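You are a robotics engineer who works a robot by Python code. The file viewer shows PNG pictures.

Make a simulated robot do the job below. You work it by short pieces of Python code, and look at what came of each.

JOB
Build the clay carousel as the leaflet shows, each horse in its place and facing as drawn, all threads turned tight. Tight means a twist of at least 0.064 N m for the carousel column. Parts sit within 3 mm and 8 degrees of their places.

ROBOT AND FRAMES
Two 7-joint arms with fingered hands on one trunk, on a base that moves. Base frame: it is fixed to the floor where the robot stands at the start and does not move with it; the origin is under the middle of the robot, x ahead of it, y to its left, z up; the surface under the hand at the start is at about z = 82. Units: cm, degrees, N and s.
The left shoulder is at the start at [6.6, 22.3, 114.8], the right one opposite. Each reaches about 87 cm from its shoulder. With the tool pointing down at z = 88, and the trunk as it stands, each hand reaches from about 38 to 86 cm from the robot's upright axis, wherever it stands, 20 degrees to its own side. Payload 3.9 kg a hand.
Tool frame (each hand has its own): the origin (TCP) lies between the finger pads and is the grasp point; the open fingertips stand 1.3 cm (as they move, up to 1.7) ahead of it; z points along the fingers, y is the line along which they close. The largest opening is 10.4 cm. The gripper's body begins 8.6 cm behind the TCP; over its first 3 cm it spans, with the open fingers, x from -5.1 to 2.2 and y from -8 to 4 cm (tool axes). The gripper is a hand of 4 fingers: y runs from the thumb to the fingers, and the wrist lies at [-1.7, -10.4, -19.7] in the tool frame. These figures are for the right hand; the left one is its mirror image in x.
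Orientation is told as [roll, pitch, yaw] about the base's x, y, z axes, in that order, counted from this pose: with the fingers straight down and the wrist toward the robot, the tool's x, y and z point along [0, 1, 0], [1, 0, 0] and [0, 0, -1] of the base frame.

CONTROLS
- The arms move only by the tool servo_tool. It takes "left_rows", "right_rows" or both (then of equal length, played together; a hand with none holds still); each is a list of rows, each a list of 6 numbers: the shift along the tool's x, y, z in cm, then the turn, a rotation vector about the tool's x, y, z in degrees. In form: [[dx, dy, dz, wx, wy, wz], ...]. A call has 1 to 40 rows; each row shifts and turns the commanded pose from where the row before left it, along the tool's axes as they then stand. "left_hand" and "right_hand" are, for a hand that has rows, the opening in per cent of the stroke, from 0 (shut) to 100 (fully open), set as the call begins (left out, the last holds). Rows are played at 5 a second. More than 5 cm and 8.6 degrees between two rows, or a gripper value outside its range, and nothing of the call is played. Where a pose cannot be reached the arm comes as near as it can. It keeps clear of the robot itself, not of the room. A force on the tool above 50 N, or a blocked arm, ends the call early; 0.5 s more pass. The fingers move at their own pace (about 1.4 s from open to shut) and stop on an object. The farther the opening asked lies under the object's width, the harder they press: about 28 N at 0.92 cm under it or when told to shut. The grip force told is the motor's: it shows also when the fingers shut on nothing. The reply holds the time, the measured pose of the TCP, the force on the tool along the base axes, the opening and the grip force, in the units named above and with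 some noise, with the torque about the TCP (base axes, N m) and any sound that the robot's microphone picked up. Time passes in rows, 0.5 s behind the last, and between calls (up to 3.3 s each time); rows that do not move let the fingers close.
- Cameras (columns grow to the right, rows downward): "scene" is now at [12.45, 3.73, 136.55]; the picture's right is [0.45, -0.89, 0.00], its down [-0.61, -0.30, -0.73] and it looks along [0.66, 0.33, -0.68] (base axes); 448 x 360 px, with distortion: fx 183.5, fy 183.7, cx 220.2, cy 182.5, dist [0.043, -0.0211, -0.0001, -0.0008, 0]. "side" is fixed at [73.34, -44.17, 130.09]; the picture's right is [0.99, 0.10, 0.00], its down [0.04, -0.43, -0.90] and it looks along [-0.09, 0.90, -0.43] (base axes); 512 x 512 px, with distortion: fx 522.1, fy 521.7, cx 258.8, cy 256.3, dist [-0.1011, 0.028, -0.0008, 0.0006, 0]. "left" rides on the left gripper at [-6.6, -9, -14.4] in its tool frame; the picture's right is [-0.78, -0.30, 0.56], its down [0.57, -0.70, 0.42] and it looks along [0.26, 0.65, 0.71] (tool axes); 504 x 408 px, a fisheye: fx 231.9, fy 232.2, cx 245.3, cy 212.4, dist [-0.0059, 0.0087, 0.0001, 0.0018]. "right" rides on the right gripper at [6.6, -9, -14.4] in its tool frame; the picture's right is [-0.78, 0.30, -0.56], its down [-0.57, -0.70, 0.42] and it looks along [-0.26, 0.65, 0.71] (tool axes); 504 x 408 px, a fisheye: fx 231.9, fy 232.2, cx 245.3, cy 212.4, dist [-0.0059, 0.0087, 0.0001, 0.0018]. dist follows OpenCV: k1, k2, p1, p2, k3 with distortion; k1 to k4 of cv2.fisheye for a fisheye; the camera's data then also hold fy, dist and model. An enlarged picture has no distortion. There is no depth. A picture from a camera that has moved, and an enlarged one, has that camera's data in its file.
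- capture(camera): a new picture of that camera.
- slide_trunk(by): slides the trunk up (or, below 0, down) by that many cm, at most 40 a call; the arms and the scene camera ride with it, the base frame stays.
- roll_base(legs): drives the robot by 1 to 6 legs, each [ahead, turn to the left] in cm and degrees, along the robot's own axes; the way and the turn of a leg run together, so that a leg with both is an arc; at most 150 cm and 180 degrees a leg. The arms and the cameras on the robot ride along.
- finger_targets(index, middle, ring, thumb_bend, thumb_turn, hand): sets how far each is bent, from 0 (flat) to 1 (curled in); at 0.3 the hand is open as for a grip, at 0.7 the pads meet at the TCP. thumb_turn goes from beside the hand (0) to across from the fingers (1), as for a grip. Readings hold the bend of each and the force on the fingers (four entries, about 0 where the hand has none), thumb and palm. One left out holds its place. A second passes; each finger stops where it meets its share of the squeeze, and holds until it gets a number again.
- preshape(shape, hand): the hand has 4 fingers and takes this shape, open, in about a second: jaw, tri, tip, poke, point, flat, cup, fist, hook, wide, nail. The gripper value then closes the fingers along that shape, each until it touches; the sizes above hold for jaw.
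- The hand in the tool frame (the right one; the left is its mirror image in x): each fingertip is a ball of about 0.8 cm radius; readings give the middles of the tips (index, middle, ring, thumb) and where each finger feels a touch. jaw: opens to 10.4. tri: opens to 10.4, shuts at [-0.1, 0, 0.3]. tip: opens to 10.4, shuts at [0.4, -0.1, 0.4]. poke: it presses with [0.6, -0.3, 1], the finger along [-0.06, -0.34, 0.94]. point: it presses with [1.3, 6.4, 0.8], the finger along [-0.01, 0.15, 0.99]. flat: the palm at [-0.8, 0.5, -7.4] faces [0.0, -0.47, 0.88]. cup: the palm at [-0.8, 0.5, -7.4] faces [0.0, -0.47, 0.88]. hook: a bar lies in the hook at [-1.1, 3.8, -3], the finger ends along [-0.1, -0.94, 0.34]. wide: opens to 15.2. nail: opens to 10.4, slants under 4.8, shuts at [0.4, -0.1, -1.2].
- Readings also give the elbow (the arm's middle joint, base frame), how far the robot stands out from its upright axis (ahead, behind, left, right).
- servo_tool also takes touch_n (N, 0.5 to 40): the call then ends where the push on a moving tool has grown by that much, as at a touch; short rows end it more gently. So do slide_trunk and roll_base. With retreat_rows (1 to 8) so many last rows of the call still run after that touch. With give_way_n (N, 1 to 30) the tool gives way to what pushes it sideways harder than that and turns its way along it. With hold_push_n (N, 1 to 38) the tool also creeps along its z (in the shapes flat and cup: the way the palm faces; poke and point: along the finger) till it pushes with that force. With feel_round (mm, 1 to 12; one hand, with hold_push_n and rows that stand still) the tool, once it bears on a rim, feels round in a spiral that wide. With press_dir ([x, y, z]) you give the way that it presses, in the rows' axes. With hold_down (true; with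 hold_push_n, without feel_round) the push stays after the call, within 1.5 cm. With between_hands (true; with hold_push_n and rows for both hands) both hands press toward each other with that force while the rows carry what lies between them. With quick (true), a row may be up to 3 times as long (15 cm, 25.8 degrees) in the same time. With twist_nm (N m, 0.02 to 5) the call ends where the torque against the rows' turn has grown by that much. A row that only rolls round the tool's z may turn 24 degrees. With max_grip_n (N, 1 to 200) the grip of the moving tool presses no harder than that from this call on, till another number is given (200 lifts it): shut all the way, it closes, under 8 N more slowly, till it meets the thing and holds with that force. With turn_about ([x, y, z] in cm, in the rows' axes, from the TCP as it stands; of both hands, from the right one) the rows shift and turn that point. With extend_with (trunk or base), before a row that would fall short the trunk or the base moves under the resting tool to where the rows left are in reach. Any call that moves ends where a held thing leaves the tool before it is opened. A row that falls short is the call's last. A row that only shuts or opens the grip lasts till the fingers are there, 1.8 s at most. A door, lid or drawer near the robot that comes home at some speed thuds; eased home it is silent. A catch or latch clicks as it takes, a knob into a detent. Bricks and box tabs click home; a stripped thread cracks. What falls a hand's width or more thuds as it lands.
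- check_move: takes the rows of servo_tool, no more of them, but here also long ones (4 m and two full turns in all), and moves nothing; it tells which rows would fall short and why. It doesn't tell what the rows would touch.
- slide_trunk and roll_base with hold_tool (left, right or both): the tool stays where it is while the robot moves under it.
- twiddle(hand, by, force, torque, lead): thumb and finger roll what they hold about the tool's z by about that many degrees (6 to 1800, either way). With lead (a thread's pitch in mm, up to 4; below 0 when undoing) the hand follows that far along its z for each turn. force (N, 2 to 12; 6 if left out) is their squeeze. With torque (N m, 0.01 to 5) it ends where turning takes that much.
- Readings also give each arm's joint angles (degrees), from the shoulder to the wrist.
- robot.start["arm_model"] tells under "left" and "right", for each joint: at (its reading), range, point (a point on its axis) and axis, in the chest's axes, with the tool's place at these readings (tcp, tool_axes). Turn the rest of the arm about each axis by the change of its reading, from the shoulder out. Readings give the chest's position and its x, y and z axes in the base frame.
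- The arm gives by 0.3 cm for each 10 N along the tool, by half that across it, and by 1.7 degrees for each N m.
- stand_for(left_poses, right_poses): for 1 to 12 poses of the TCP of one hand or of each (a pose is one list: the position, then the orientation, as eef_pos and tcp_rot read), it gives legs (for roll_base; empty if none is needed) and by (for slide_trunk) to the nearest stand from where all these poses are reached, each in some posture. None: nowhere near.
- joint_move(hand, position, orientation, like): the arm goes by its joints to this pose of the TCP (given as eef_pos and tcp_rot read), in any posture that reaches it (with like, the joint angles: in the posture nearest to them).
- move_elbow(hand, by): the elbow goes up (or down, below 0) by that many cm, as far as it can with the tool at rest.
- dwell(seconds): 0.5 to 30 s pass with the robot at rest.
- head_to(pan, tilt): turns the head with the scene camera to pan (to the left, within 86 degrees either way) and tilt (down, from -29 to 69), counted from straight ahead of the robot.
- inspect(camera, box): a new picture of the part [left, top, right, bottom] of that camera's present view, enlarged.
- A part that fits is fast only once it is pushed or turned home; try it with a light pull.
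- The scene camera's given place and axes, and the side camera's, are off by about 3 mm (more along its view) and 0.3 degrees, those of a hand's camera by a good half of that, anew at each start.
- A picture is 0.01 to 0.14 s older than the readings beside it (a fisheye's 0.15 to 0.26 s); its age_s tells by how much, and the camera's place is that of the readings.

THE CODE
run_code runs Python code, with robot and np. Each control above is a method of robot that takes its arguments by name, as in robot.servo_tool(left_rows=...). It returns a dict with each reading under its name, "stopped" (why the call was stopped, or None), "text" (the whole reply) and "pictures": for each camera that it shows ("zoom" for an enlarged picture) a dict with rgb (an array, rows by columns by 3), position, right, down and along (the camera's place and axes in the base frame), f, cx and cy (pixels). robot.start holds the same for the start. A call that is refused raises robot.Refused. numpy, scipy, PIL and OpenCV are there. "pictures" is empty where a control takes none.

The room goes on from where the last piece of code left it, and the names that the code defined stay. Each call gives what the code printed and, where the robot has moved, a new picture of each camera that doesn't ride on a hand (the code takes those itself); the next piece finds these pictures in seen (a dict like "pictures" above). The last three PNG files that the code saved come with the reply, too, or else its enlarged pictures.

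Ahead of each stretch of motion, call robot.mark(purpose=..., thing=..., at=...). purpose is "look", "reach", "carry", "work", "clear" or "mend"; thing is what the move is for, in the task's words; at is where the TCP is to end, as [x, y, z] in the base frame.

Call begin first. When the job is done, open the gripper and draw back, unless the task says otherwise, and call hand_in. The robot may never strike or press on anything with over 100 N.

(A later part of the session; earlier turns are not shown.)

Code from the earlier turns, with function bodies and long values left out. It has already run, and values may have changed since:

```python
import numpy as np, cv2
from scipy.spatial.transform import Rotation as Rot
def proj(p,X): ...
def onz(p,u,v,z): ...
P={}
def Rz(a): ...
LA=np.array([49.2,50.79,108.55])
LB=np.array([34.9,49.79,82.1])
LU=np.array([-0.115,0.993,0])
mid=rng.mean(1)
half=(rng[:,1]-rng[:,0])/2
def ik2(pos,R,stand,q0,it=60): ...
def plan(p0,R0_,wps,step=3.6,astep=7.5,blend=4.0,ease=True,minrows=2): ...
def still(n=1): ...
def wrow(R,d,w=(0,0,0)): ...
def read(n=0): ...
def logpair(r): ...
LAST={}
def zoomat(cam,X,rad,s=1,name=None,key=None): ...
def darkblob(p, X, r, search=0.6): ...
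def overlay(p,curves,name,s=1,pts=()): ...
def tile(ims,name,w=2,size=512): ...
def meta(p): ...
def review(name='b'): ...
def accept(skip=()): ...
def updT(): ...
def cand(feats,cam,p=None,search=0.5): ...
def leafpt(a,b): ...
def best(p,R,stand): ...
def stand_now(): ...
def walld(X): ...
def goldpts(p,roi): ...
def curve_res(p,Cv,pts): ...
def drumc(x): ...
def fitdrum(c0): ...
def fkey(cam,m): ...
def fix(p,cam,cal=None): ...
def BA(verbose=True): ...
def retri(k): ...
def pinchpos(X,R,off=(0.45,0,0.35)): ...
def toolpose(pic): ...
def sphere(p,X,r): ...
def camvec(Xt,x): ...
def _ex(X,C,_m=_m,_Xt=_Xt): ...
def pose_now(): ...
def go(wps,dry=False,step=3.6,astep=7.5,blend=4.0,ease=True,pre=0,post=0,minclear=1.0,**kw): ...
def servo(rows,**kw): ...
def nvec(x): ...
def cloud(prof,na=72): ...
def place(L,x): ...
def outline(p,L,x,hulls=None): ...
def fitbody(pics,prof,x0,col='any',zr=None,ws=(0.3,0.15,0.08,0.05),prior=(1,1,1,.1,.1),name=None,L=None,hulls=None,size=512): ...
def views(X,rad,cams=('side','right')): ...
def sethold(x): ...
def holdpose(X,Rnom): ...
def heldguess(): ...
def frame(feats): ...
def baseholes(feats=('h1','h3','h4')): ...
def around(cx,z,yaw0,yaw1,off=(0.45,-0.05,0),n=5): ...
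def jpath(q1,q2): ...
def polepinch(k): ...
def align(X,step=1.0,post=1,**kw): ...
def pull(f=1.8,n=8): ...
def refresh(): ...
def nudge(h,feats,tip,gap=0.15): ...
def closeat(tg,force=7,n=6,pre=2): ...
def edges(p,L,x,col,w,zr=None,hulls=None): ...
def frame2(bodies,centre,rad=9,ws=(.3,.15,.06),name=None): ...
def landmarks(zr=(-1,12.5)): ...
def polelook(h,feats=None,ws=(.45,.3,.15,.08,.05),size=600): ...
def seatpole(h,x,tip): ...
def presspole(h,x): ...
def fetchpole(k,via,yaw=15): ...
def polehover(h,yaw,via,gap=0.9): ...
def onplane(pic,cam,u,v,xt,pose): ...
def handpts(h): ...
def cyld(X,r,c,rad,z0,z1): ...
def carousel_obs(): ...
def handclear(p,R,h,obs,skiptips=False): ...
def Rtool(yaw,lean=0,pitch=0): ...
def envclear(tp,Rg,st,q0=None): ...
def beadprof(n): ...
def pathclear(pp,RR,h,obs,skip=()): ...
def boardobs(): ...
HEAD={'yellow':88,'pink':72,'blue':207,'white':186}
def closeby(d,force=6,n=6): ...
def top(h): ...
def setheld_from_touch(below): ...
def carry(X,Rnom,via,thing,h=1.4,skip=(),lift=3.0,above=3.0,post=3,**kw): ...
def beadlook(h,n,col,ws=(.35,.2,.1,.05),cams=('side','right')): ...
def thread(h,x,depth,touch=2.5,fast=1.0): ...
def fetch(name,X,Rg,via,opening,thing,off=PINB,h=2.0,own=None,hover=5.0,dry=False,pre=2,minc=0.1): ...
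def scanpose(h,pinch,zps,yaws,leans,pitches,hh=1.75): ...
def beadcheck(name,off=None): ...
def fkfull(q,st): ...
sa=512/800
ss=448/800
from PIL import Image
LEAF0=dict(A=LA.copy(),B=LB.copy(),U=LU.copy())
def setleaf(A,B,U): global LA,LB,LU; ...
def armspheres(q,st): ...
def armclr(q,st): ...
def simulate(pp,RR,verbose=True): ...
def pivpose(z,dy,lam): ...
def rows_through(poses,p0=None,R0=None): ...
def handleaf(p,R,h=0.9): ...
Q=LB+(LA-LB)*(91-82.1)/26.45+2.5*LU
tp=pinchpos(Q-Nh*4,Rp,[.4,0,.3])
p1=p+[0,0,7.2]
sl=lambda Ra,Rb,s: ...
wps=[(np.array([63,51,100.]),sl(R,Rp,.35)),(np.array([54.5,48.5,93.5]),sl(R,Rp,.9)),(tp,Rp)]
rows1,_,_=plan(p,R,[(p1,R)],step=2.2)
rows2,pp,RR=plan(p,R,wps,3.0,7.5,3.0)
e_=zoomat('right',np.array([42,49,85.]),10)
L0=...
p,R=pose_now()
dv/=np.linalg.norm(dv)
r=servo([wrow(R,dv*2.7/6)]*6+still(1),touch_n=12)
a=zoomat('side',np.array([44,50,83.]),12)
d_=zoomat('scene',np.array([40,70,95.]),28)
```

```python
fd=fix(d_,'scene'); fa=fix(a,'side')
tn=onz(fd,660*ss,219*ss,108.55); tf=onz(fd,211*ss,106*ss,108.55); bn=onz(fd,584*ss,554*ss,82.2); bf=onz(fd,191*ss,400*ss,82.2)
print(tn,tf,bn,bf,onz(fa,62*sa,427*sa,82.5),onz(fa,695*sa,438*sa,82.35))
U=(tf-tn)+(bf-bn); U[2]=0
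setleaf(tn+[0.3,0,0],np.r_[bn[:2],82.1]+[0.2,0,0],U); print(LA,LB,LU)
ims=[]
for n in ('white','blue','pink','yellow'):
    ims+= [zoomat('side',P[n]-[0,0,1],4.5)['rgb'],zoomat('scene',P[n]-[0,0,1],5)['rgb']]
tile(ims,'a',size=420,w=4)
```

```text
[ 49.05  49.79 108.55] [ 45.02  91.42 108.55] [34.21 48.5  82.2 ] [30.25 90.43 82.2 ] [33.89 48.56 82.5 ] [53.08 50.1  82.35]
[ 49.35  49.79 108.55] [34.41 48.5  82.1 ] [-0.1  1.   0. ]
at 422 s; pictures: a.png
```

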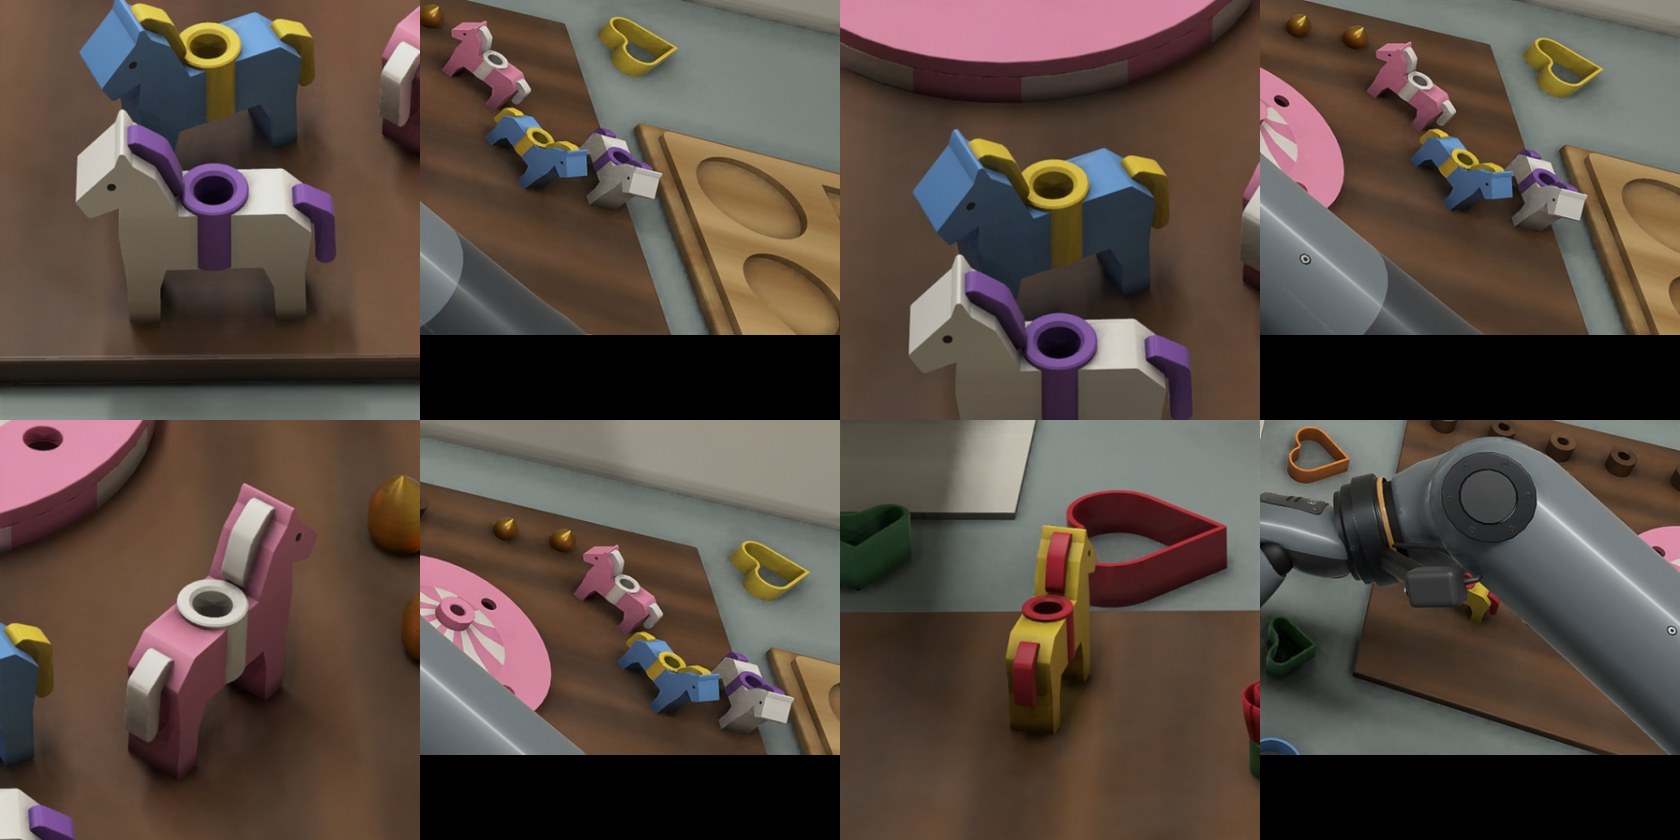

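```python
wz=zoomat('side',P['white']-[0.3,0,1],3.8); wf=fix(wz,'side')
im=cv2.resize(wz['rgb'],(1280,1280),interpolation=cv2.INTER_CUBIC)
im=np.clip((im/255.)**0.7*255,0,255).astype(np.uint8)
for k in range(0,1280,100):
    cv2.line(im,(k,0),(k,12),(255,255,0),1); cv2.line(im,(0,k),(12,k),(255,255,0),1); cv2.putText(im,str(k),(k+2,24),0,.4,(255,255,0)); cv2.putText(im,str(k),(14,k+4),0,.4,(255,255,0))
Image.fromarray(im).save('a.png'); print(wz['rgb'].shape)
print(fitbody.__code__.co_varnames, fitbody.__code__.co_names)
```

```text
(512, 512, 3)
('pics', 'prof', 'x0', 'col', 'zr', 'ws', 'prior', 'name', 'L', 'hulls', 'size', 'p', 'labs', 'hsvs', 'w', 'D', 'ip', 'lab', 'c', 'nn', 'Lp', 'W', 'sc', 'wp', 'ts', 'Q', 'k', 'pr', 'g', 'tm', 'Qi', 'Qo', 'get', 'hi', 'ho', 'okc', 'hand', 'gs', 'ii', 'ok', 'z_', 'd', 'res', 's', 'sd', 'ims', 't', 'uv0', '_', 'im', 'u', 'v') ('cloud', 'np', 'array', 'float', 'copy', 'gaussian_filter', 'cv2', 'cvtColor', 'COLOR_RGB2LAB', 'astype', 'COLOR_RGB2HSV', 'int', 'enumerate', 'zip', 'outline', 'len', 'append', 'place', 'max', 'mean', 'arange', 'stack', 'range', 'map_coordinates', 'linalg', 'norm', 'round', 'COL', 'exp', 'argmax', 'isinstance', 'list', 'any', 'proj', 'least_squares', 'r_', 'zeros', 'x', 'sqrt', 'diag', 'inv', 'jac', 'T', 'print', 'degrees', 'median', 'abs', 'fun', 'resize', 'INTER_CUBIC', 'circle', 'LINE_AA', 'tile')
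at 424 s; pictures: a.png
```

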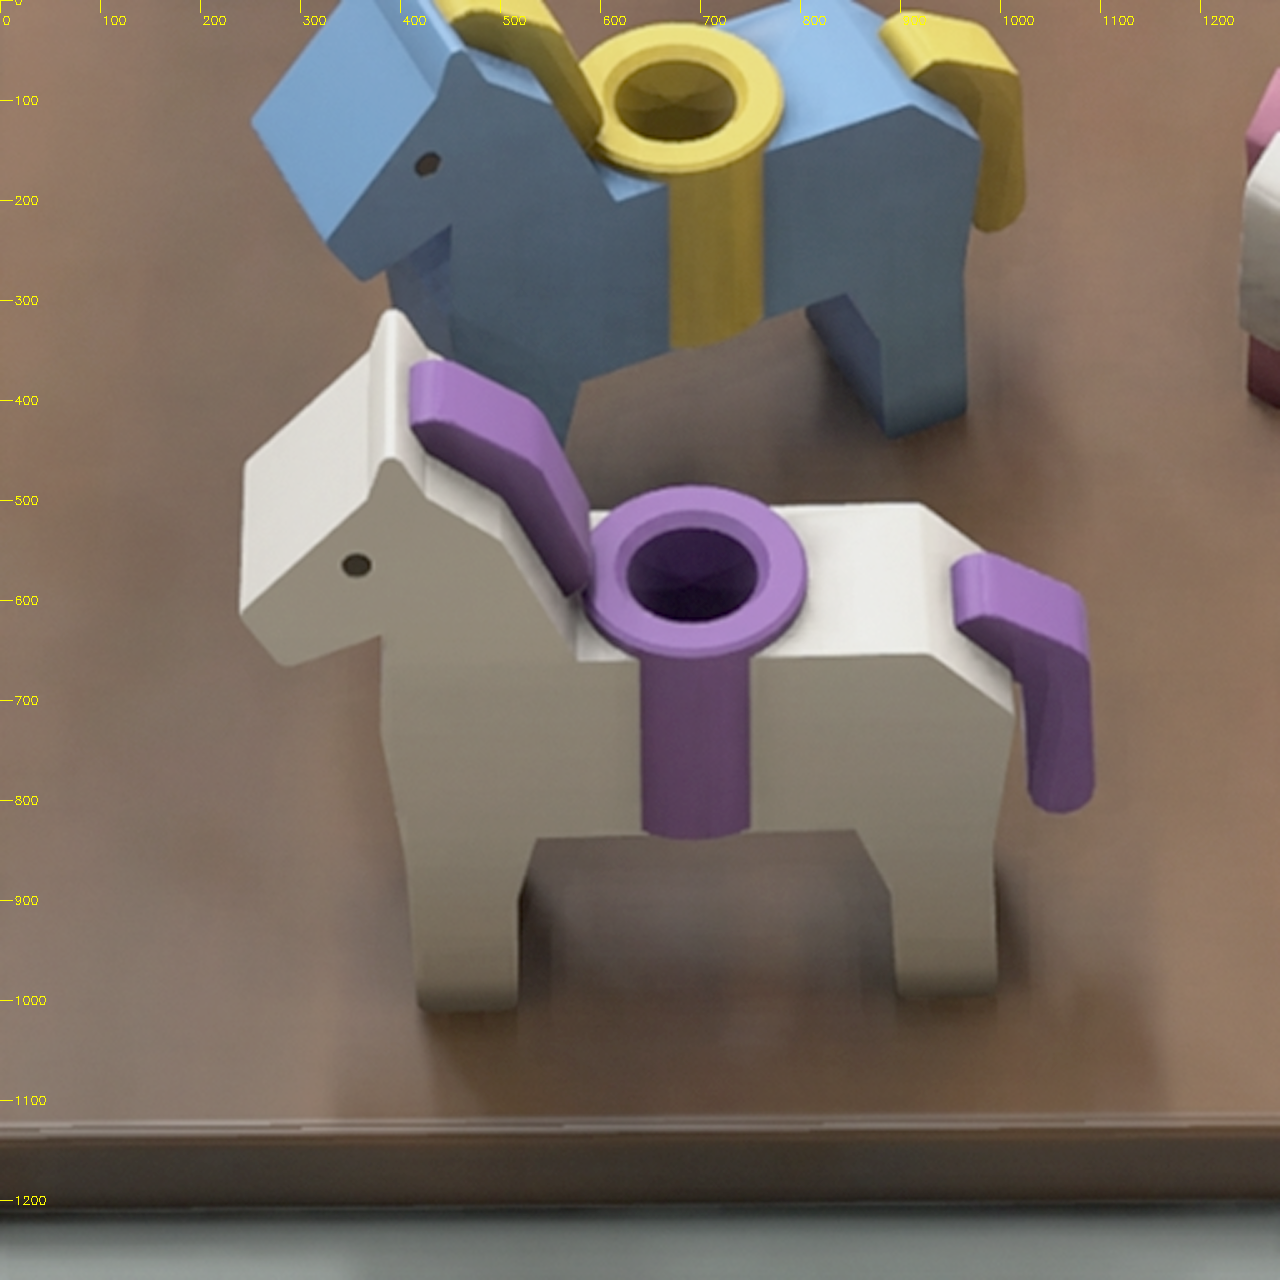

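```python
k=512/1280
px=lambda u,v:((u+.5)*k-.5,(v+.5)*k-.5)
f1=onz(wf,*px(417,1008),82.9); f2=onz(wf,*px(997,994),82.9); u=(f1-f2)/np.linalg.norm(f1-f2); nrm=np.array([-u[1],u[0],0]); print(f1,f2,np.degrees(np.arctan2(u[1],u[0])))
def onplane(p,uv,X0,N):
    A_=onz(p,*uv,80.)-p['position']; return p['position']+A_*((X0-p['position'])@N)/(A_@N)
near=[(240,612),(285,666),(382,635),(381,735),(408,870),(417,1008),(517,1007),(518,897),(537,838),(857,828),(891,893),(897,996),(997,994),(993,855),(1014,712),(930,653),(577,660),(502,541),(426,497),(400,460),(383,459),(367,499)]
NX=np.array([onplane(wf,px(*q),f1,nrm) for q in near])
for i,q in ((0,(245,462)),(15,(922,503)),(19,(400,311))):
    Y=onz(wf,*px(*q),NX[i,2]); print('thick',(Y-NX[i])@nrm,(Y-NX[i])@u)
TH=1.3
for zz in (86.1,86.15,86.2,86.25):
    C=onz(wf,*px(693,566),zz); print(zz,C,(C-f1)@nrm,np.linalg.norm(onz(wf,*px(807,566),zz)-C),np.linalg.norm(onz(wf,*px(759,573),zz)-C))
C=onz(wf,*px(693,566),86.2)
PROF=np.c_[(NX-C)@u,NX[:,2]-82.9]; print(PROF.round(2).tolist())
```

```text
[65.93  0.19 82.9 ] [69.93  0.72 82.9 ] -172.3968556536362
thick -1.4053465211160692 0.0061985066318259886
thick -1.4053164723187102 -0.0046299984696338186
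thick -1.4145862404571905 0.017444427338716748
86.1 [67.75  1.26 86.1 ] -0.8168062317330524 0.785143317892944 0.45963969471462207
86.15 [67.76  1.2  86.15] -0.7650503209919414 0.7842474324271843 0.459115224197456
86.2 [67.76  1.15 86.2 ] -0.7132944102508425 0.7833515469614095 0.4585907536802896
86.25 [67.77  1.1  86.25] -0.6615384995097455 0.782455661495649 0.45806628316312353
[[3.08, 3.67], [2.79, 3.18], [2.12, 3.44], [2.15, 2.53], [1.99, 1.29], [1.95, 0.0], [1.25, -0.01], [1.23, 1.02], [1.09, 1.56], [-1.11, 1.58], [-1.34, 0.97], [-1.39, 0.0], [-2.09, 0.0], [-2.05, 1.3], [-2.18, 2.61], [-1.6, 3.16], [0.8, 3.17], [1.3, 4.25], [1.8, 4.65], [1.97, 4.98], [2.08, 5.0], [2.2, 4.65]]
at 424 s; pictures: none, as the robot has not moved
```

```python
from scipy.optimize import least_squares
from scipy.ndimage import map_coordinates, gaussian_filter
HPROF=np.array([[3.08,3.67],[2.79,3.18],[2.12,3.44],[2.15,2.53],[2.0,1.29],[1.95,0],[1.25,0],[1.23,1.02],[1.09,1.57],[-1.11,1.57],[-1.34,.97],[-1.39,0],[-2.09,0],[-2.05,1.3],[-2.18,2.61],[-1.6,3.17],[.8,3.17],[1.3,4.25],[1.8,4.65],[1.97,4.99],[2.08,4.99],[2.2,4.65]])
def polysd(Q,V):
    d=np.full(len(Q),1e9); ins=np.zeros(len(Q),bool)
    for a_,b_ in zip(V,np.roll(V,-1,0)):
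        e=b_-a_; w=Q-a_; t=np.clip(w@e/(e@e),0,1); d=np.minimum(d,np.linalg.norm(w-t[:,None]*e,axis=1))
        ins^=((a_[1]>Q[:,1])!=(b_[1]>Q[:,1]))&(Q[:,0]<e[0]*(Q[:,1]-a_[1])/(e[1]+1e-12)+a_[0])
    return np.where(ins,-d,d)
MANE=np.array([[1.9,4.7],[1.8,4.95],[1.1,4.5],[.65,3.4],[.9,3.2],[1.3,4.2]]); TAIL=np.array([[-1.8,2.9],[-1.9,3.2],[-2.75,2.75],[-2.8,1.3],[-2.35,1.3],[-2.3,2.5]])
def extr(Q,V,hw):
    a_=polysd(Q[:,[0,2]],V); b_=np.abs(Q[:,1])-hw
    return np.minimum(np.maximum(a_,b_),0)+np.hypot(np.maximum(a_,0),np.maximum(b_,0))
def horsesd(Q):
    a_=np.hypot(Q[:,0],Q[:,1])-.78; b_=np.abs(Q[:,2]-2.435)-.865
    ring=np.minimum(np.maximum(a_,b_),0)+np.hypot(np.maximum(a_,0),np.maximum(b_,0))
    return np.minimum.reduce([extr(Q,HPROF,.7),ring,extr(Q,MANE,.28),extr(Q,TAIL,.28)])
def _edges():
    E=[]
    def seg(a_,b_):
        a_,b_=np.array(a_,float),np.array(b_,float); L=np.linalg.norm(b_-a_)
        if L<.3: return
        for s in np.arange(.1,L-.09,.08): E.append(np.r_[a_+(b_-a_)*s/L,(b_-a_)/L])
    for a_,b_ in zip(HPROF,np.roll(HPROF,-1,0)):
        for y in (-.7,.7): seg([a_[0],y,a_[1]],[b_[0],y,b_[1]])
    for i in (0,1,5,6,11,12,14,15): seg([HPROF[i,0],-.7,HPROF[i,1]],[HPROF[i,0],.7,HPROF[i,1]])
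    for y in (-.7,.7):
        for s in (-.35,.35): seg([s,y*1.003,1.6],[s,y*1.003,3.15])
    for t in np.arange(0,2*np.pi,.1):
        E.append([.78*np.cos(t),.78*np.sin(t),3.3,-np.sin(t),np.cos(t),0])
    E=np.array(E); return E[horsesd(E[:,:3])>-.02]
HE=_edges()
def hR(x):
    n=np.array([x[3],x[4],1.]); n/=np.linalg.norm(n); ax_=np.cross([0,0,1.],n)
    return Rot.from_rotvec(ax_/max(np.linalg.norm(ax_),1e-12)*np.arccos(n[2])).as_matrix()@Rz(np.degrees(x[5]))
def handocc(X,cpos,pad=.25):
    p,R=pose_now(); t=LAST['r']['right_fingertips']; H=handpts(max(.9,(t[0][1]-t[3][1])/2)); C=p+H[:,:3]@R.T
    D=cpos-X; L=np.linalg.norm(D,axis=1); D/=L[:,None]
    w=C[None]-X[:,None]; s=np.clip(np.einsum('nki,ni->nk',w,D),0,None); dd=np.linalg.norm(w-s[...,None]*D[:,None],axis=2)
    return (dd<H[None,:,3]+pad).any(1)
def fithorse(pics,x0,ws=(.4,.2,.1,.05),prior=(1,1,.01,.001,.001,.3),name=None,occ=None,size=560,quiet=False):
    x0=np.array(x0,float); x=x0.copy(); prior=np.array(prior,float)
    labs=[gaussian_filter(cv2.cvtColor(p['rgb'],cv2.COLOR_RGB2LAB).astype(float),(1.2,1.2,0)) for p in pics]
    for w in list(ws[:1])+list(ws):
        D=[]; Rh=hR(x)
        for p,lab in zip(pics,labs):
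            c=Rh.T@(p['position']-x[:3]); V=c-HE[:,:3]; V/=np.linalg.norm(V,axis=1)[:,None]
            ok=np.ones(len(HE),bool)
            for s in (.08,.16,.3,.5,.75,1,1.3,1.6,2,2.5,3,3.6,4.3,5): ok&=horsesd(HE[:,:3]+V*s)>.004
            X=x[:3]+HE[:,:3]@Rh.T; ok&=~handocc(X,p['position'])
            if occ is not None: ok&=~occ(X,p['position'])
            E=HE[ok]; X=X[ok]
            if len(E)<5: D.append(None); continue
            uv=proj(p,X); t=proj(p,X+.02*E[:,3:]@Rh.T)-uv; tl=np.linalg.norm(t,axis=1); t/=tl[:,None]; nn=np.c_[-t[:,1],t[:,0]]
            sc=p['f']/np.linalg.norm(x[:3]-p['position']); wp=max(2.5,w*sc); ts=np.arange(-wp-1,wp+1.01,.5)
            Q=uv[:,None]+ts[None,:,None]*nn[:,None]
            pr=np.stack([map_coordinates(lab[...,k],[Q[...,1],Q[...,0]],order=1,mode='nearest') for k in range(3)],-1)
            g=np.linalg.norm(pr[:,4:]-pr[:,:-4],axis=2); tm=ts[2:-2]; ii=(g*np.exp(-.5*(tm/wp/.8)**2)).argmax(1); gs=g[np.arange(len(g)),ii]
            H_,W_=lab.shape[:2]; good=(gs>2.5)&(tl>.006*sc)&(uv[:,0]>3)&(uv[:,0]<W_-3)&(uv[:,1]>3)&(uv[:,1]<H_-3)
            D.append((E[good],(uv+tm[ii][:,None]*nn)[good],nn[good],sc))
        def res(x):
            Rh=hR(x); o=[((proj(p,x[:3]+d[0][:,:3]@Rh.T)-d[1])*d[2]).sum(1)/d[3] for p,d in zip(pics,D) if d is not None and len(d[0])]
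            return np.concatenate(o+[(x-x0)/prior*.03])
        s=least_squares(res,x,loss='cauchy',f_scale=max(.02,w/4)); x=s.x
    if not quiet: print('   horse',x[:3].round(2),'tilt',np.degrees(x[3:5]).round(1),'head %.1f'%np.degrees(x[5]),'n',[0 if d is None else len(d[0]) for d in D],'med %.3f'%np.median(np.abs(s.fun)))
    ims=[]
    for p,d in zip(pics,D):
        k=size/p['rgb'].shape[1]; im=cv2.resize(p['rgb'],None,fx=k,fy=k,interpolation=cv2.INTER_CUBIC)
        if d is not None and len(d[0]):
            for u_,v_ in proj(p,x[:3]+d[0][:,:3]@hR(x).T): cv2.circle(im,(int((u_+.5)*k),int((v_+.5)*k)),1,(0,255,0),-1)
        ims.append(im)
    HIMS[:]=ims
    if name: tile(ims,name,size=size,w=len(ims))
    return x
HIMS=[]; HX={}; allims=[]
for n in ('white','blue','pink','yellow'):
    cams=('side','scene') if n!='yellow' else ('side',)
    HX[n]=fithorse(views(P[n]-[0,0,1],4.2,cams),np.r_[P[n][:2],82.9,0,0,np.radians(HEAD[n])],ws=(.3,.2,.1,.06),size=420); allims+=HIMS
tile(allims,'a',size=420,w=4)
```

```text
horse [67.77  1.12 82.92] tilt [0. 0.] head 187.7 n [392, 433] med 0.005
   horse [67.11  5.82 82.92] tilt [0. 0.] head 211.4 n [409, 430] med 0.006
   horse [73.    8.23 83.  ] tilt [0. 0.] head 67.3 n [244, 385] med 0.043
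   horse [56.89 36.22 82.9 ] tilt [0. 0.] head 83.6 n [404] med 0.001
at 424 s; pictures: a.png
```

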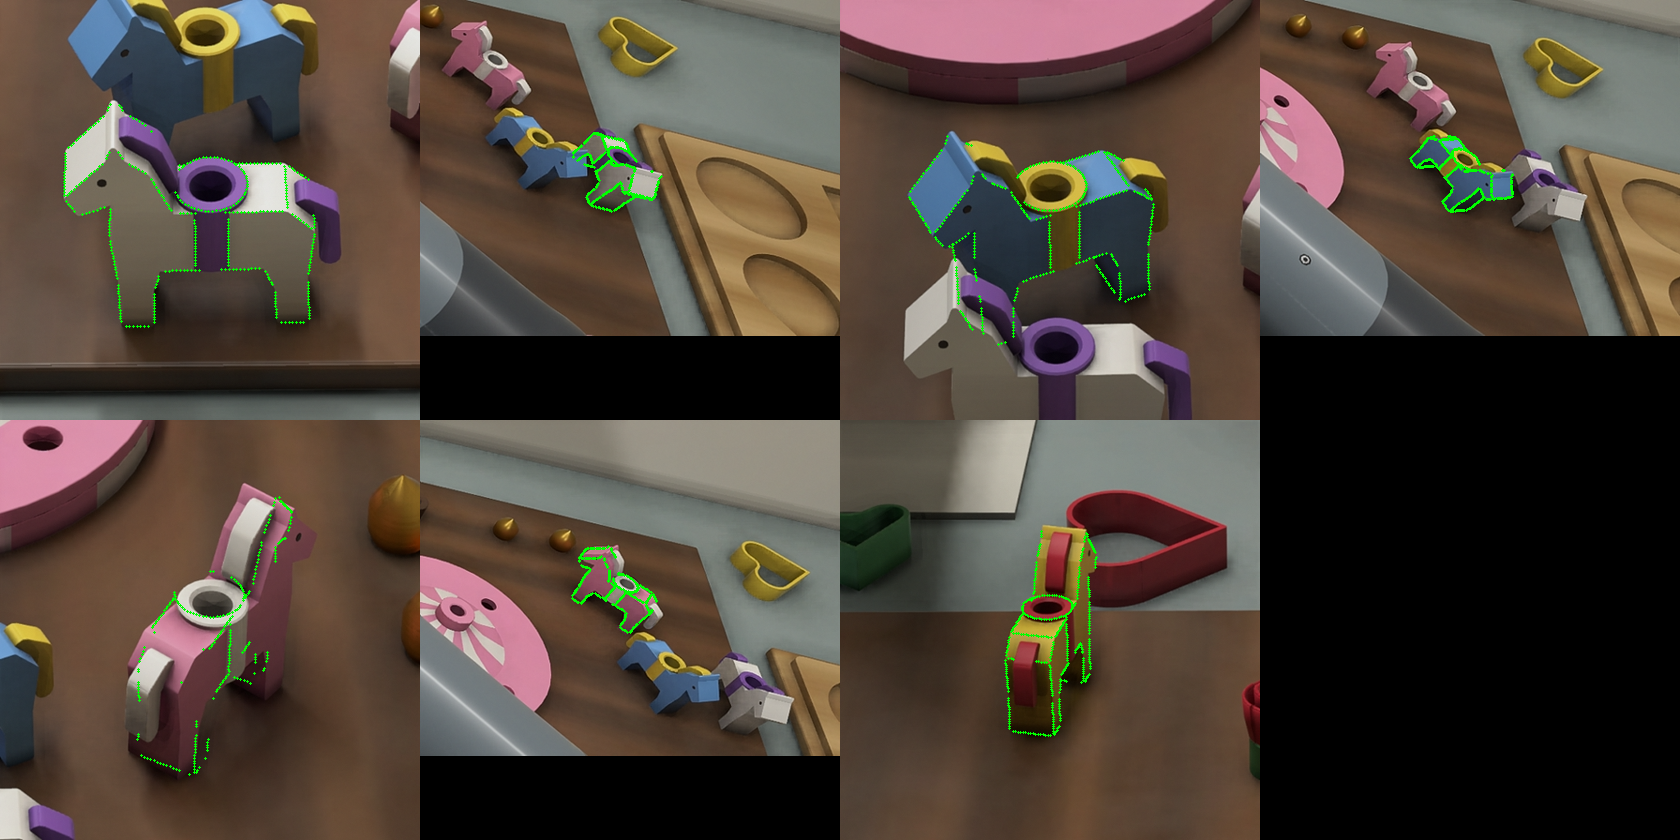

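```python
n='pink'; HX[n]=fithorse(views(P[n]-[0,0,1],4.2,('side','scene')),np.r_[P[n][:2],82.9,0,0,np.radians(57)],ws=(.3,.2,.1,.06),name='a')
for n in HX: HEAD[n]=float(np.degrees(HX[n][5])); P[n]=np.r_[HX[n][:2],86.2]
print(carousel_obs())
for h in (0.9,1.5,1.9): print(h,handpts(h)[[0,6,13,20,21,27,34,41]].round(2).tolist())
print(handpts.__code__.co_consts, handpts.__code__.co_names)
```

```text
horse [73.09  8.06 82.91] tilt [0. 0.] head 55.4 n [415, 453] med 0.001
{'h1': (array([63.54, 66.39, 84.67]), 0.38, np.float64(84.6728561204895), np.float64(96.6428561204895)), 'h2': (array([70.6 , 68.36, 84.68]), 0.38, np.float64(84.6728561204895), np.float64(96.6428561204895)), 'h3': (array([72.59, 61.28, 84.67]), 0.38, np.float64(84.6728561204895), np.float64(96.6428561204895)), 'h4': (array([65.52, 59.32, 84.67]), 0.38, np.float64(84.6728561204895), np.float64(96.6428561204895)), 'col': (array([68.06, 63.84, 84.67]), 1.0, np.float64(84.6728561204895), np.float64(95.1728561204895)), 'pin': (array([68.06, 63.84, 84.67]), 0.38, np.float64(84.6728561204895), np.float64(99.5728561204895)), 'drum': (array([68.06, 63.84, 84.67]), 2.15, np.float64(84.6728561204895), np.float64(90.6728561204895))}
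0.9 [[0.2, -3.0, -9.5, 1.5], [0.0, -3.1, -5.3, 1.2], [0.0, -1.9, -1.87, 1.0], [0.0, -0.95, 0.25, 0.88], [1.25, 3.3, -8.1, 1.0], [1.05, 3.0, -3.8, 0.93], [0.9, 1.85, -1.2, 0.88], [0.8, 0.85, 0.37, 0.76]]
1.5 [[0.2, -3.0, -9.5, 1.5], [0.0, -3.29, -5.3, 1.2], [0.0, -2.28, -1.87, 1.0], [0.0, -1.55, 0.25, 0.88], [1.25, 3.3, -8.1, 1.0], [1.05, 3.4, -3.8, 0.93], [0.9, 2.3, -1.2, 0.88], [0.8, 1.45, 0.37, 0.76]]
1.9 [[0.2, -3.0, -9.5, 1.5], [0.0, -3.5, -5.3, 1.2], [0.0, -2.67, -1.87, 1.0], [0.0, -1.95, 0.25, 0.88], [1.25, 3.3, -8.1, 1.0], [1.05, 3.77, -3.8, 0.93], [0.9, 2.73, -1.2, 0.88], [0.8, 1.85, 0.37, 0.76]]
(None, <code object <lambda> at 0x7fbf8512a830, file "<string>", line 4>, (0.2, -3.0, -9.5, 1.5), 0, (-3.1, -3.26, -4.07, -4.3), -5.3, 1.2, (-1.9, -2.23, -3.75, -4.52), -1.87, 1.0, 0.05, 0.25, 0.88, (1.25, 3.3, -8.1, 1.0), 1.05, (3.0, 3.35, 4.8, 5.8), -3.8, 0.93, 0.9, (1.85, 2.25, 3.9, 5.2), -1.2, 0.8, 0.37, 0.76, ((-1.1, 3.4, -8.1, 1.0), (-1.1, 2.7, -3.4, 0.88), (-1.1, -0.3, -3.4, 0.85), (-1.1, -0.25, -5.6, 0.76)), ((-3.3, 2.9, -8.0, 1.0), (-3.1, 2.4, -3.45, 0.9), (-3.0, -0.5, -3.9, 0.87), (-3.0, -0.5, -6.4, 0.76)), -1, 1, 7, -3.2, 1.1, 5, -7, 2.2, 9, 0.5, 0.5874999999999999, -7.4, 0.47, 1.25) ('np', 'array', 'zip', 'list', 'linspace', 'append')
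at 424 s; pictures: a.png
```

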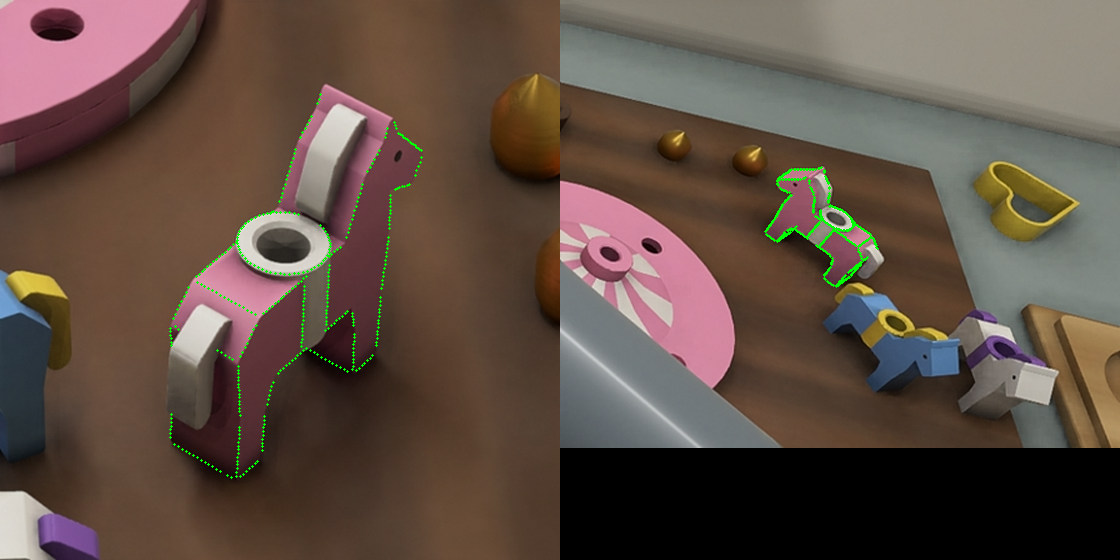

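```python
TH_={h:np.degrees(np.arctan2(*(P[h]-P['c'])[[1,0]])) for h in ('h1','h2','h3','h4')}; print(TH_)
SEATZ={'h1':84.67+2.5-1.57,'h3':84.67+2.5-1.57,'h2':84.67+4.7-1.57,'h4':84.67+4.7-1.57}
def seatx(h,dz=0): return np.r_[P[h][:2],SEATZ[h]+dz,0,0,np.radians(TH_[h]+90)]
PA=np.array([.8,3.0,.12]); PA/=np.linalg.norm(PA); PM=np.array([.4,-.05,.31])
def gripT(typ,s,zg,lam,pit=0):
    # tool pose in the horse frame
    zt=np.array([0,0,1.])-PA*PA[2]; zt/=np.linalg.norm(zt); Bt=np.c_[np.cross(PA,zt),PA,zt]
    a_=np.array([0,-1. if typ=='T' else 1.,0]); zh=np.array([0,0,-1.]); Bh=np.c_[np.cross(a_,zh),a_,zh]
    R=Bh@Rot.from_euler('x',pit,degrees=True).as_matrix()@Rot.from_euler('y',lam,degrees=True).as_matrix()@Bt.T
    return np.array([s,0,zg])-R@PM,R
def toolat(x,G): Rh=hR(x); return x[:3]+Rh@G[0],Rh@G[1]
def cyld(X,o):
    c,r_,z0,z1=o; a_=np.hypot(X[:,0]-c[0],X[:,1]-c[1])-r_; b_=np.maximum(z0-X[:,2],X[:,2]-z1)
    return np.minimum(np.maximum(a_,b_),0)+np.hypot(np.maximum(a_,0),np.maximum(b_,0))
HPC={}
def hp_(h):
    k=round(h,2)
    if k not in HPC: HPC[k]=handpts(k)
    return HPC[k]
NOTIP=np.array([i for i in range(129) if not (16<=i<=20 or 36<=i<=41)])
def clr(p,R,h,obs,horses={},sel=None):
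    H=hp_(h) if sel is None else hp_(h)[sel]; X=p+H[:,:3]@R.T; o={k:(cyld(X,v)-H[:,3]).min() for k,v in obs.items()}
    for k,x in horses.items():
        if np.linalg.norm(x[:3]-p)<22: o[k]=(horsesd((X-x[:3])@hR(x))-H[:,3]).min()
    return o
def ownclr(G,h=1.5):
    H=hp_(h)[NOTIP]; X=G[0]+H[:,:3]@G[1].T; a_=(horsesd(X)-H[:,3]).min()
    b_=(cyld(X,([0,0],.38,0,12))-H[:,3]).min(); return a_,b_
OB=carousel_obs()
def evalgrip(h,typ,s,zg,lam,pit,hh=1.8,others={},dz0=0):
    G=gripT(typ,s,zg,lam,pit); w={}
    for dz in (dz0,dz0+1.5,dz0+3,dz0+5,dz0+7):
        c=clr(*toolat(seatx(h,dz),G),hh,{k:v for k,v in OB.items() if k!=h},others)
        for k,v in c.items(): w[k]=min(w.get(k,9),v)
    k=min(w,key=w.get); return w[k],k
for h,typ in (('h2','T'),('h3','T'),('h4','I'),('h3','I')):
    res=[]
    for s,zg in ((-1.5,2.4),(-.9,2.5),(0,2.5),(.8,2.5),(1.5,2.6),(1.5,3.4),(1.9,4.0)):
        best=[]
        for lam in (-30,-20,-10,0,10,20,30,40):
            for pit in (-8,0,8):
                oc=ownclr(gripT(typ,s,zg,lam,pit))
                if oc[0]<.15 or oc[1]<.25: continue
                c,k=evalgrip(h,typ,s,zg,lam,pit); best.append((round(c,2),k,lam,pit,round(oc[0],1),round(oc[1],1)))
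        best.sort(reverse=True); print(h,typ,s,zg,[tuple(float(v) if not isinstance(v,str) else v for v in b) for b in best[:2]],'| pit0',[(float(b[0]),b[1],b[2]) for b in best if b[3]==0][:3])
```

```text
{'h1': np.float64(150.59958630207063), 'h2': np.float64(60.68670326376319), 'h3': np.float64(-29.423393271031728), 'h4': np.float64(-119.33408158925899)}
h2 T -1.5 2.4 [(0.62, 'drum', 40.0, 8.0, 0.9, 1.8), (0.6, 'drum', 30.0, 8.0, 0.8, 1.6)] | pit0 [(0.42, 'drum', 20), (0.36, 'drum', 10), (0.12, 'h3', 30)]
h2 T -0.9 2.5 [(0.41, 'drum', 40.0, 8.0, 0.7, 1.4), (0.39, 'drum', 30.0, 8.0, 0.8, 1.2)] | pit0 [(0.25, 'drum', 30), (0.22, 'drum', 20), (0.04, 'h3', 40)]
h2 T 0 2.5 [(0.26, 'drum', 30.0, 8.0, 0.7, 0.7), (0.26, 'drum', 20.0, 8.0, 0.7, 0.6)] | pit0 [(0.06, 'drum', 40), (0.06, 'drum', 30), (-0.01, 'col', 20)]
h2 T 0.8 2.5 [(0.32, 'drum', 30.0, 8.0, 0.6, 0.6), (0.28, 'drum', 40.0, 8.0, 0.5, 0.6)] | pit0 [(0.03, 'drum', 40), (-0.01, 'col', 30)]
h2 T 1.5 2.6 [(0.47, 'drum', 40.0, 8.0, 0.3, 0.7), (0.31, 'col', 30.0, 8.0, 0.4, 0.4)] | pit0 [(0.02, 'col', 40), (-0.38, 'col', 30)]
h2 T 1.5 3.4 [(0.5, 'col', 40.0, 8.0, 0.8, 0.7), (0.44, 'col', 30.0, 8.0, 0.7, 0.4)] | pit0 [(0.02, 'col', 40), (-0.19, 'col', 30)]
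h2 T 1.9 4.0 [(0.46, 'col', 40.0, 8.0, 0.8, 0.4), (-0.11, 'col', 40.0, 0.0, 0.9, 0.4)] | pit0 [(-0.11, 'col', 40)]
h3 T -1.5 2.4 [(0.62, 'drum', 40.0, 8.0, 0.9, 1.8), (0.53, 'drum', 30.0, 8.0, 0.8, 1.6)] | pit0 [(0.03, 'drum', 20), (0.02, 'h4', 40), (0.02, 'h4', 30)]
h3 T -0.9 2.5 [(0.32, 'drum', 40.0, 8.0, 0.7, 1.4), (0.19, 'drum', 30.0, 8.0, 0.8, 1.2)] | pit0 [(0.03, 'h4', 40), (-0.08, 'drum', 30), (-0.33, 'drum', 20)]
h3 T 0 2.5 [(-0.09, 'drum', 40.0, 8.0, 0.7, 0.9), (-0.18, 'drum', 30.0, 8.0, 0.7, 0.7)] | pit0 [(-0.36, 'drum', 40), (-0.55, 'drum', 30), (-0.7, 'drum', 20)]
h3 T 0.8 2.5 [(-0.35, 'drum', 30.0, 8.0, 0.6, 0.6), (-0.36, 'drum', 40.0, 8.0, 0.5, 0.6)] | pit0 [(-0.74, 'drum', 40), (-0.76, 'drum', 30)]
h3 T 1.5 2.6 [(-0.29, 'drum', 30.0, 8.0, 0.4, 0.4), (-0.43, 'drum', 40.0, 8.0, 0.3, 0.7)] | pit0 [(-0.74, 'drum', 30), (-0.83, 'drum', 40)]
h3 T 1.5 3.4 [(-0.02, 'drum', 30.0, 8.0, 0.7, 0.4), (-0.16, 'drum', 40.0, 8.0, 0.8, 0.7)] | pit0 [(-0.43, 'drum', 30), (-0.54, 'drum', 40)]
h3 T 1.9 4.0 [(0.21, 'drum', 40.0, 8.0, 0.8, 0.4), (-0.18, 'col', 40.0, 0.0, 0.9, 0.4)] | pit0 [(-0.18, 'col', 40)]
h4 I -1.5 2.4 [] | pit0 []
h4 I -0.9 2.5 [] | pit0 []
h4 I 0 2.5 [] | pit0 []
h4 I 0.8 2.5 [(0.46, 'drum', 30.0, -8.0, 0.6, 1.5), (0.45, 'drum', 40.0, -8.0, 0.5, 1.6)] | pit0 [(0.3, 'drum', 40), (0.28, 'drum', 30), (0.26, 'drum', 20)]
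h4 I 1.5 2.6 [(0.77, 'drum', 40.0, -8.0, 0.6, 2.1), (0.76, 'drum', 30.0, -8.0, 0.6, 1.9)] | pit0 [(0.6, 'drum', 20), (0.56, 'drum', 10), (0.49, 'h3', 30)]
h4 I 1.5 3.4 [(0.98, 'drum', 20.0, -8.0, 0.6, 1.7), (0.98, 'drum', 10.0, -8.0, 0.6, 1.1)] | pit0 [(0.87, 'drum', 20), (0.87, 'drum', 10), (0.49, 'h3', 30)]
h4 I 1.9 4.0 [(1.47, 'drum', 10.0, -8.0, 0.8, 1.6), (1.32, 'h3', 20.0, -8.0, 0.8, 2.0)] | pit0 [(1.31, 'drum', 10), (0.94, 'col', 0), (0.78, 'h3', 20)]
h3 I -1.5 2.4 [] | pit0 []
h3 I -0.9 2.5 [] | pit0 []
h3 I 0 2.5 [] | pit0 []
h3 I 0.8 2.5 [(0.35, 'drum', 40.0, -8.0, 0.5, 1.6), (0.25, 'drum', 30.0, -8.0, 0.6, 1.5)] | pit0 [(0.2, 'drum', 40), (0.08, 'drum', 30), (-0.14, 'drum', 20)]
h3 I 1.5 2.6 [(0.74, 'drum', 40.0, -8.0, 0.6, 2.1), (0.67, 'drum', 30.0, -8.0, 0.6, 1.9)] | pit0 [(0.52, 'h2', 30), (0.38, 'h2', 40), (0.36, 'drum', 20)]
h3 I 1.5 3.4 [(0.74, 'drum', 40.0, -8.0, 0.6, 2.1), (0.67, 'drum', 30.0, -8.0, 0.6, 1.9)] | pit0 [(0.52, 'h2', 30), (0.38, 'h2', 40), (0.36, 'drum', 20)]
h3 I 1.9 4.0 [(0.93, 'drum', 30.0, -8.0, 0.8, 2.2), (0.85, 'drum', 20.0, -8.0, 0.8, 2.0)] | pit0 [(0.68, 'drum', 20), (0.54, 'drum', 10), (0.44, 'h2', 30)]
at 424 s; pictures: none, as the robot has not moved
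```

```python
st=stand_now(); qn=np.array(LAST['r']['right_joint angles'])
def boardobs2():
    o=boardobs(); return {k:v for k,v in o.items() if not any(k.startswith(n) for n in ('white','blue','pink','yellow'))}
def bestik(tp,Rg,st,seeds):
    out=[]
    for s in seeds:
        q_,e,_=ik2(tp,Rg,st,s,50); out.append((e>.05,-min((half-np.abs(q_-mid)).min(),25),e,q_))
    out.sort(key=lambda o:o[:3]); return out[0][3],out[0][2]
SEEDS=[qn,np.array([-19,57,3,112,32,-55,47.]),np.array([35,50,-32,104,27,-84,68.]),np.array([-30,50,0,100,0,-50,120.]),np.array([40,50,-30,70,90,-70,-50.])]
def report(n,h,typ,s,zg,lam,pit,others={},nb={},st1=None,st2=None,hh=1.75):
    st1=st1 or st; st2=st2 or st
    G=gripT(typ,s,zg,lam,pit); oc=ownclr(G); c,k=evalgrip(h,typ,s,zg,lam,pit,hh,others)
    tp,Rg=toolat(HX[n],G); cp=clr(tp,Rg,2.0,boardobs2(),nb); kp=min(cp,key=cp.get); q1,e1=bestik(tp,Rg,st1,SEEDS)
    t2,R2=toolat(seatx(h),G); q2,e2=bestik(t2,R2,st2,SEEDS); a2=armclr(q2,st2); t3,R3=toolat(seatx(h,10.9-(SEATZ[h]-84.67)),G); q3,e3,_=ik2(t3,R3,st2,q2,40)
    print(n,h,typ,(s,zg,lam,pit),'own %.1f %.1f | pick %.2f %s e%.1f'%(*oc,cp[kp],kp,e1),q1.round().astype(int),'| place %.2f %s leaf %.1f wall %.1f e%.1f/%.1f'%(c,k,a2[0],a2[2],e2,e3),q2.round().astype(int))
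for lam,pit in ((-5,8),(0,8),(10,8),(10,0),(20,8),(30,8)): report('white','h2','T',-1.5,2.4,lam,pit,nb={k:HX[k] for k in ('blue','pink')})
for lam,pit in ((0,8),(10,8),(20,8)): report('blue','h2','T',-1.5,2.4,lam,pit,nb={})
for lam,pit in ((10,0),(20,0),(20,-8),(30,-8)):
    report('white','h4','I',1.5,3.2,lam,pit,nb={k:HX[k] for k in ('blue','pink')}); report('blue','h4','I',1.5,3.2,lam,pit,nb={})
for lam,pit in ((20,8),(30,8),(35,12)):
    report('pink','h3','T',-1.5,2.4,lam,pit,nb={'blue':HX['blue']}); report('yellow','h3','T',-1.5,2.4,lam,pit)
```

```text
white h2 T (-1.5, 2.4, -5, 8) own 0.8 -1.0 | pick 0.69 blue e0.0 [-23  59  36  71  93 -80 -85] | place 0.43 col leaf 1.9 wall 11.6 e0.0/0.0 [ 55  36 -48  60  42 -60  29]
white h2 T (-1.5, 2.4, 0, 8) own 0.8 -0.8 | pick 0.74 blue e0.0 [-22  65  29  65  98 -81 -83] | place 0.54 drum leaf 2.9 wall 10.5 e0.0/0.0 [ 56  36 -47  58  48 -59  27]
white h2 T (-1.5, 2.4, 10, 8) own 0.8 0.7 | pick 0.83 blue e0.0 [ -9  72  15  51 102 -87 -82] | place 0.59 drum leaf 4.4 wall 8.5 e0.0/0.0 [ 57  35 -43  52  58 -59  21]
white h2 T (-1.5, 2.4, 10, 0) own 0.8 0.8 | pick 1.14 blue e0.0 [  4  72   9  32 105 -94 -93] | place 0.40 drum leaf 4.5 wall 9.7 e0.0/0.0 [ 48  37 -36  62  51 -54  24]
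white h2 T (-1.5, 2.4, 20, 8) own 0.8 1.4 | pick 0.92 blue e0.5 [ 17  70   0  25  93 -98 -87] | place 0.62 drum leaf 4.9 wall 6.5 e0.0/0.0 [ 59  32 -35  42  65 -61  13]
white h2 T (-1.5, 2.4, 30, 8) own 0.8 1.6 | pick 1.00 pink e3.1 [  24   70   -6   19   90 -103  -83] | place 0.64 drum leaf 5.9 wall 4.6 e0.4/0.0 [ 67  31 -46  25  90 -59   4]
blue h2 T (-1.5, 2.4, 0, 8) own 0.8 -0.8 | pick 1.38 board e0.0 [-17  72  16  67 107 -85 -98] | place 0.54 drum leaf 2.9 wall 10.5 e0.0/0.0 [ 56  36 -47  58  48 -59  27]
blue h2 T (-1.5, 2.4, 10, 8) own 0.8 0.7 | pick 1.36 board e0.0 [ -5  76   0  58 109 -89 -95] | place 0.59 drum leaf 4.4 wall 8.5 e0.0/0.0 [ 57  35 -43  52  58 -59  21]
blue h2 T (-1.5, 2.4, 20, 8) own 0.8 1.4 | pick 1.34 board e0.0 [ 15  77 -23  44 111 -95 -94] | place 0.62 drum leaf 4.9 wall 6.5 e0.0/0.0 [ 59  32 -35  42  65 -61  13]
white h4 I (1.5, 3.2, 10, 0) own 0.6 0.9 | pick -0.44 blue e0.0 [ 14   8  59  92 -43 -91  83] | place 0.82 drum leaf 4.5 wall 15.8 e0.0/0.0 [ 37  64 -47  95  55 -48  43]
blue h4 I (1.5, 3.2, 10, 0) own 0.6 0.9 | pick 2.33 board e0.0 [ -9  13  38 106 -18 -91  81] | place 0.82 drum leaf 4.5 wall 15.8 e0.0/0.0 [ 37  64 -47  95  55 -48  43]
white h4 I (1.5, 3.2, 20, 0) own 0.5 1.6 | pick -0.40 blue e0.0 [  6   5  55  99 -35 -87  91] | place 0.83 drum leaf 7.7 wall 13.8 e0.0/0.0 [ 28  50 -24  89  60 -58  28]
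blue h4 I (1.5, 3.2, 20, 0) own 0.5 1.6 | pick 2.36 board e0.0 [-16  12  37 111 -12 -83  88] | place 0.83 drum leaf 7.7 wall 13.8 e0.0/0.0 [ 28  50 -24  89  60 -58  28]
white h4 I (1.5, 3.2, 20, -8) own 0.5 1.7 | pick -0.73 blue e0.0 [ -3   9  43  99 -36 -88 102] | place 0.93 drum leaf 7.2 wall 14.9 e0.0/0.0 [ 38  71 -54  95  68 -29  41]
blue h4 I (1.5, 3.2, 20, -8) own 0.5 1.7 | pick 2.07 board e0.0 [-16   8  35 110 -24 -77  91] | place 0.93 drum leaf 7.2 wall 14.9 e0.0/0.0 [ 38  71 -54  95  68 -29  41]
white h4 I (1.5, 3.2, 30, -8) own 0.6 1.9 | pick -0.71 blue e0.0 [ -8   5  42 103 -35 -79 109] | place 0.93 drum leaf 10.4 wall 12.9 e0.0/0.0 [ 25  54 -23  88  76 -47  20]
blue h4 I (1.5, 3.2, 30, -8) own 0.6 1.9 | pick 2.09 board e0.0 [-19   2  37 113 -22 -66  93] | place 0.93 drum leaf 10.4 wall 12.9 e0.0/0.0 [ 25  54 -23  88  76 -47  20]
pink h3 T (-1.5, 2.4, 20, 8) own 0.8 1.4 | pick 0.47 blue e0.0 [-21  35  32  99  21 -74  77] | place 0.38 drum leaf -2.9 wall 13.0 e0.0/0.0 [ 38   7  -1  63 -19 -88 103]
yellow h3 T (-1.5, 2.4, 20, 8) own 0.8 1.4 | pick 1.33 board e0.0 [-22  21   1 128   1 -83  78] | place 0.38 drum leaf -2.9 wall 13.0 e0.0/0.0 [ 38   7  -1  63 -19 -88 103]
pink h3 T (-1.5, 2.4, 30, 8) own 0.8 1.6 | pick 0.36 blue e0.0 [-20  28  38 101  24 -68  74] | place 0.57 drum leaf -1.4 wall 14.7 e0.0/0.0 [ 31  11  -7  73 -14 -83 111]
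yellow h3 T (-1.5, 2.4, 30, 8) own 0.8 1.6 | pick 1.30 board e0.0 [-26  17   5 130   6 -73  78] | place 0.57 drum leaf -1.4 wall 14.7 e0.0/0.0 [ 31  11  -7  73 -14 -83 111]
pink h3 T (-1.5, 2.4, 35, 12) own 0.8 1.6 | pick 0.41 blue e0.0 [-22  30  39  99  32 -66  75] | place 0.70 drum leaf -0.2 wall 14.6 e0.0/0.0 [ 28  14  -8  77  -7 -81 115]
yellow h3 T (-1.5, 2.4, 35, 12) own 0.8 1.6 | pick 1.15 board e0.0 [-27  19   7 130  14 -71  80] | place 0.70 drum leaf -0.2 wall 14.6 e0.0/0.0 [ 28  14  -8  77  -7 -81 115]
at 424 s; pictures: none, as the robot has not moved
```

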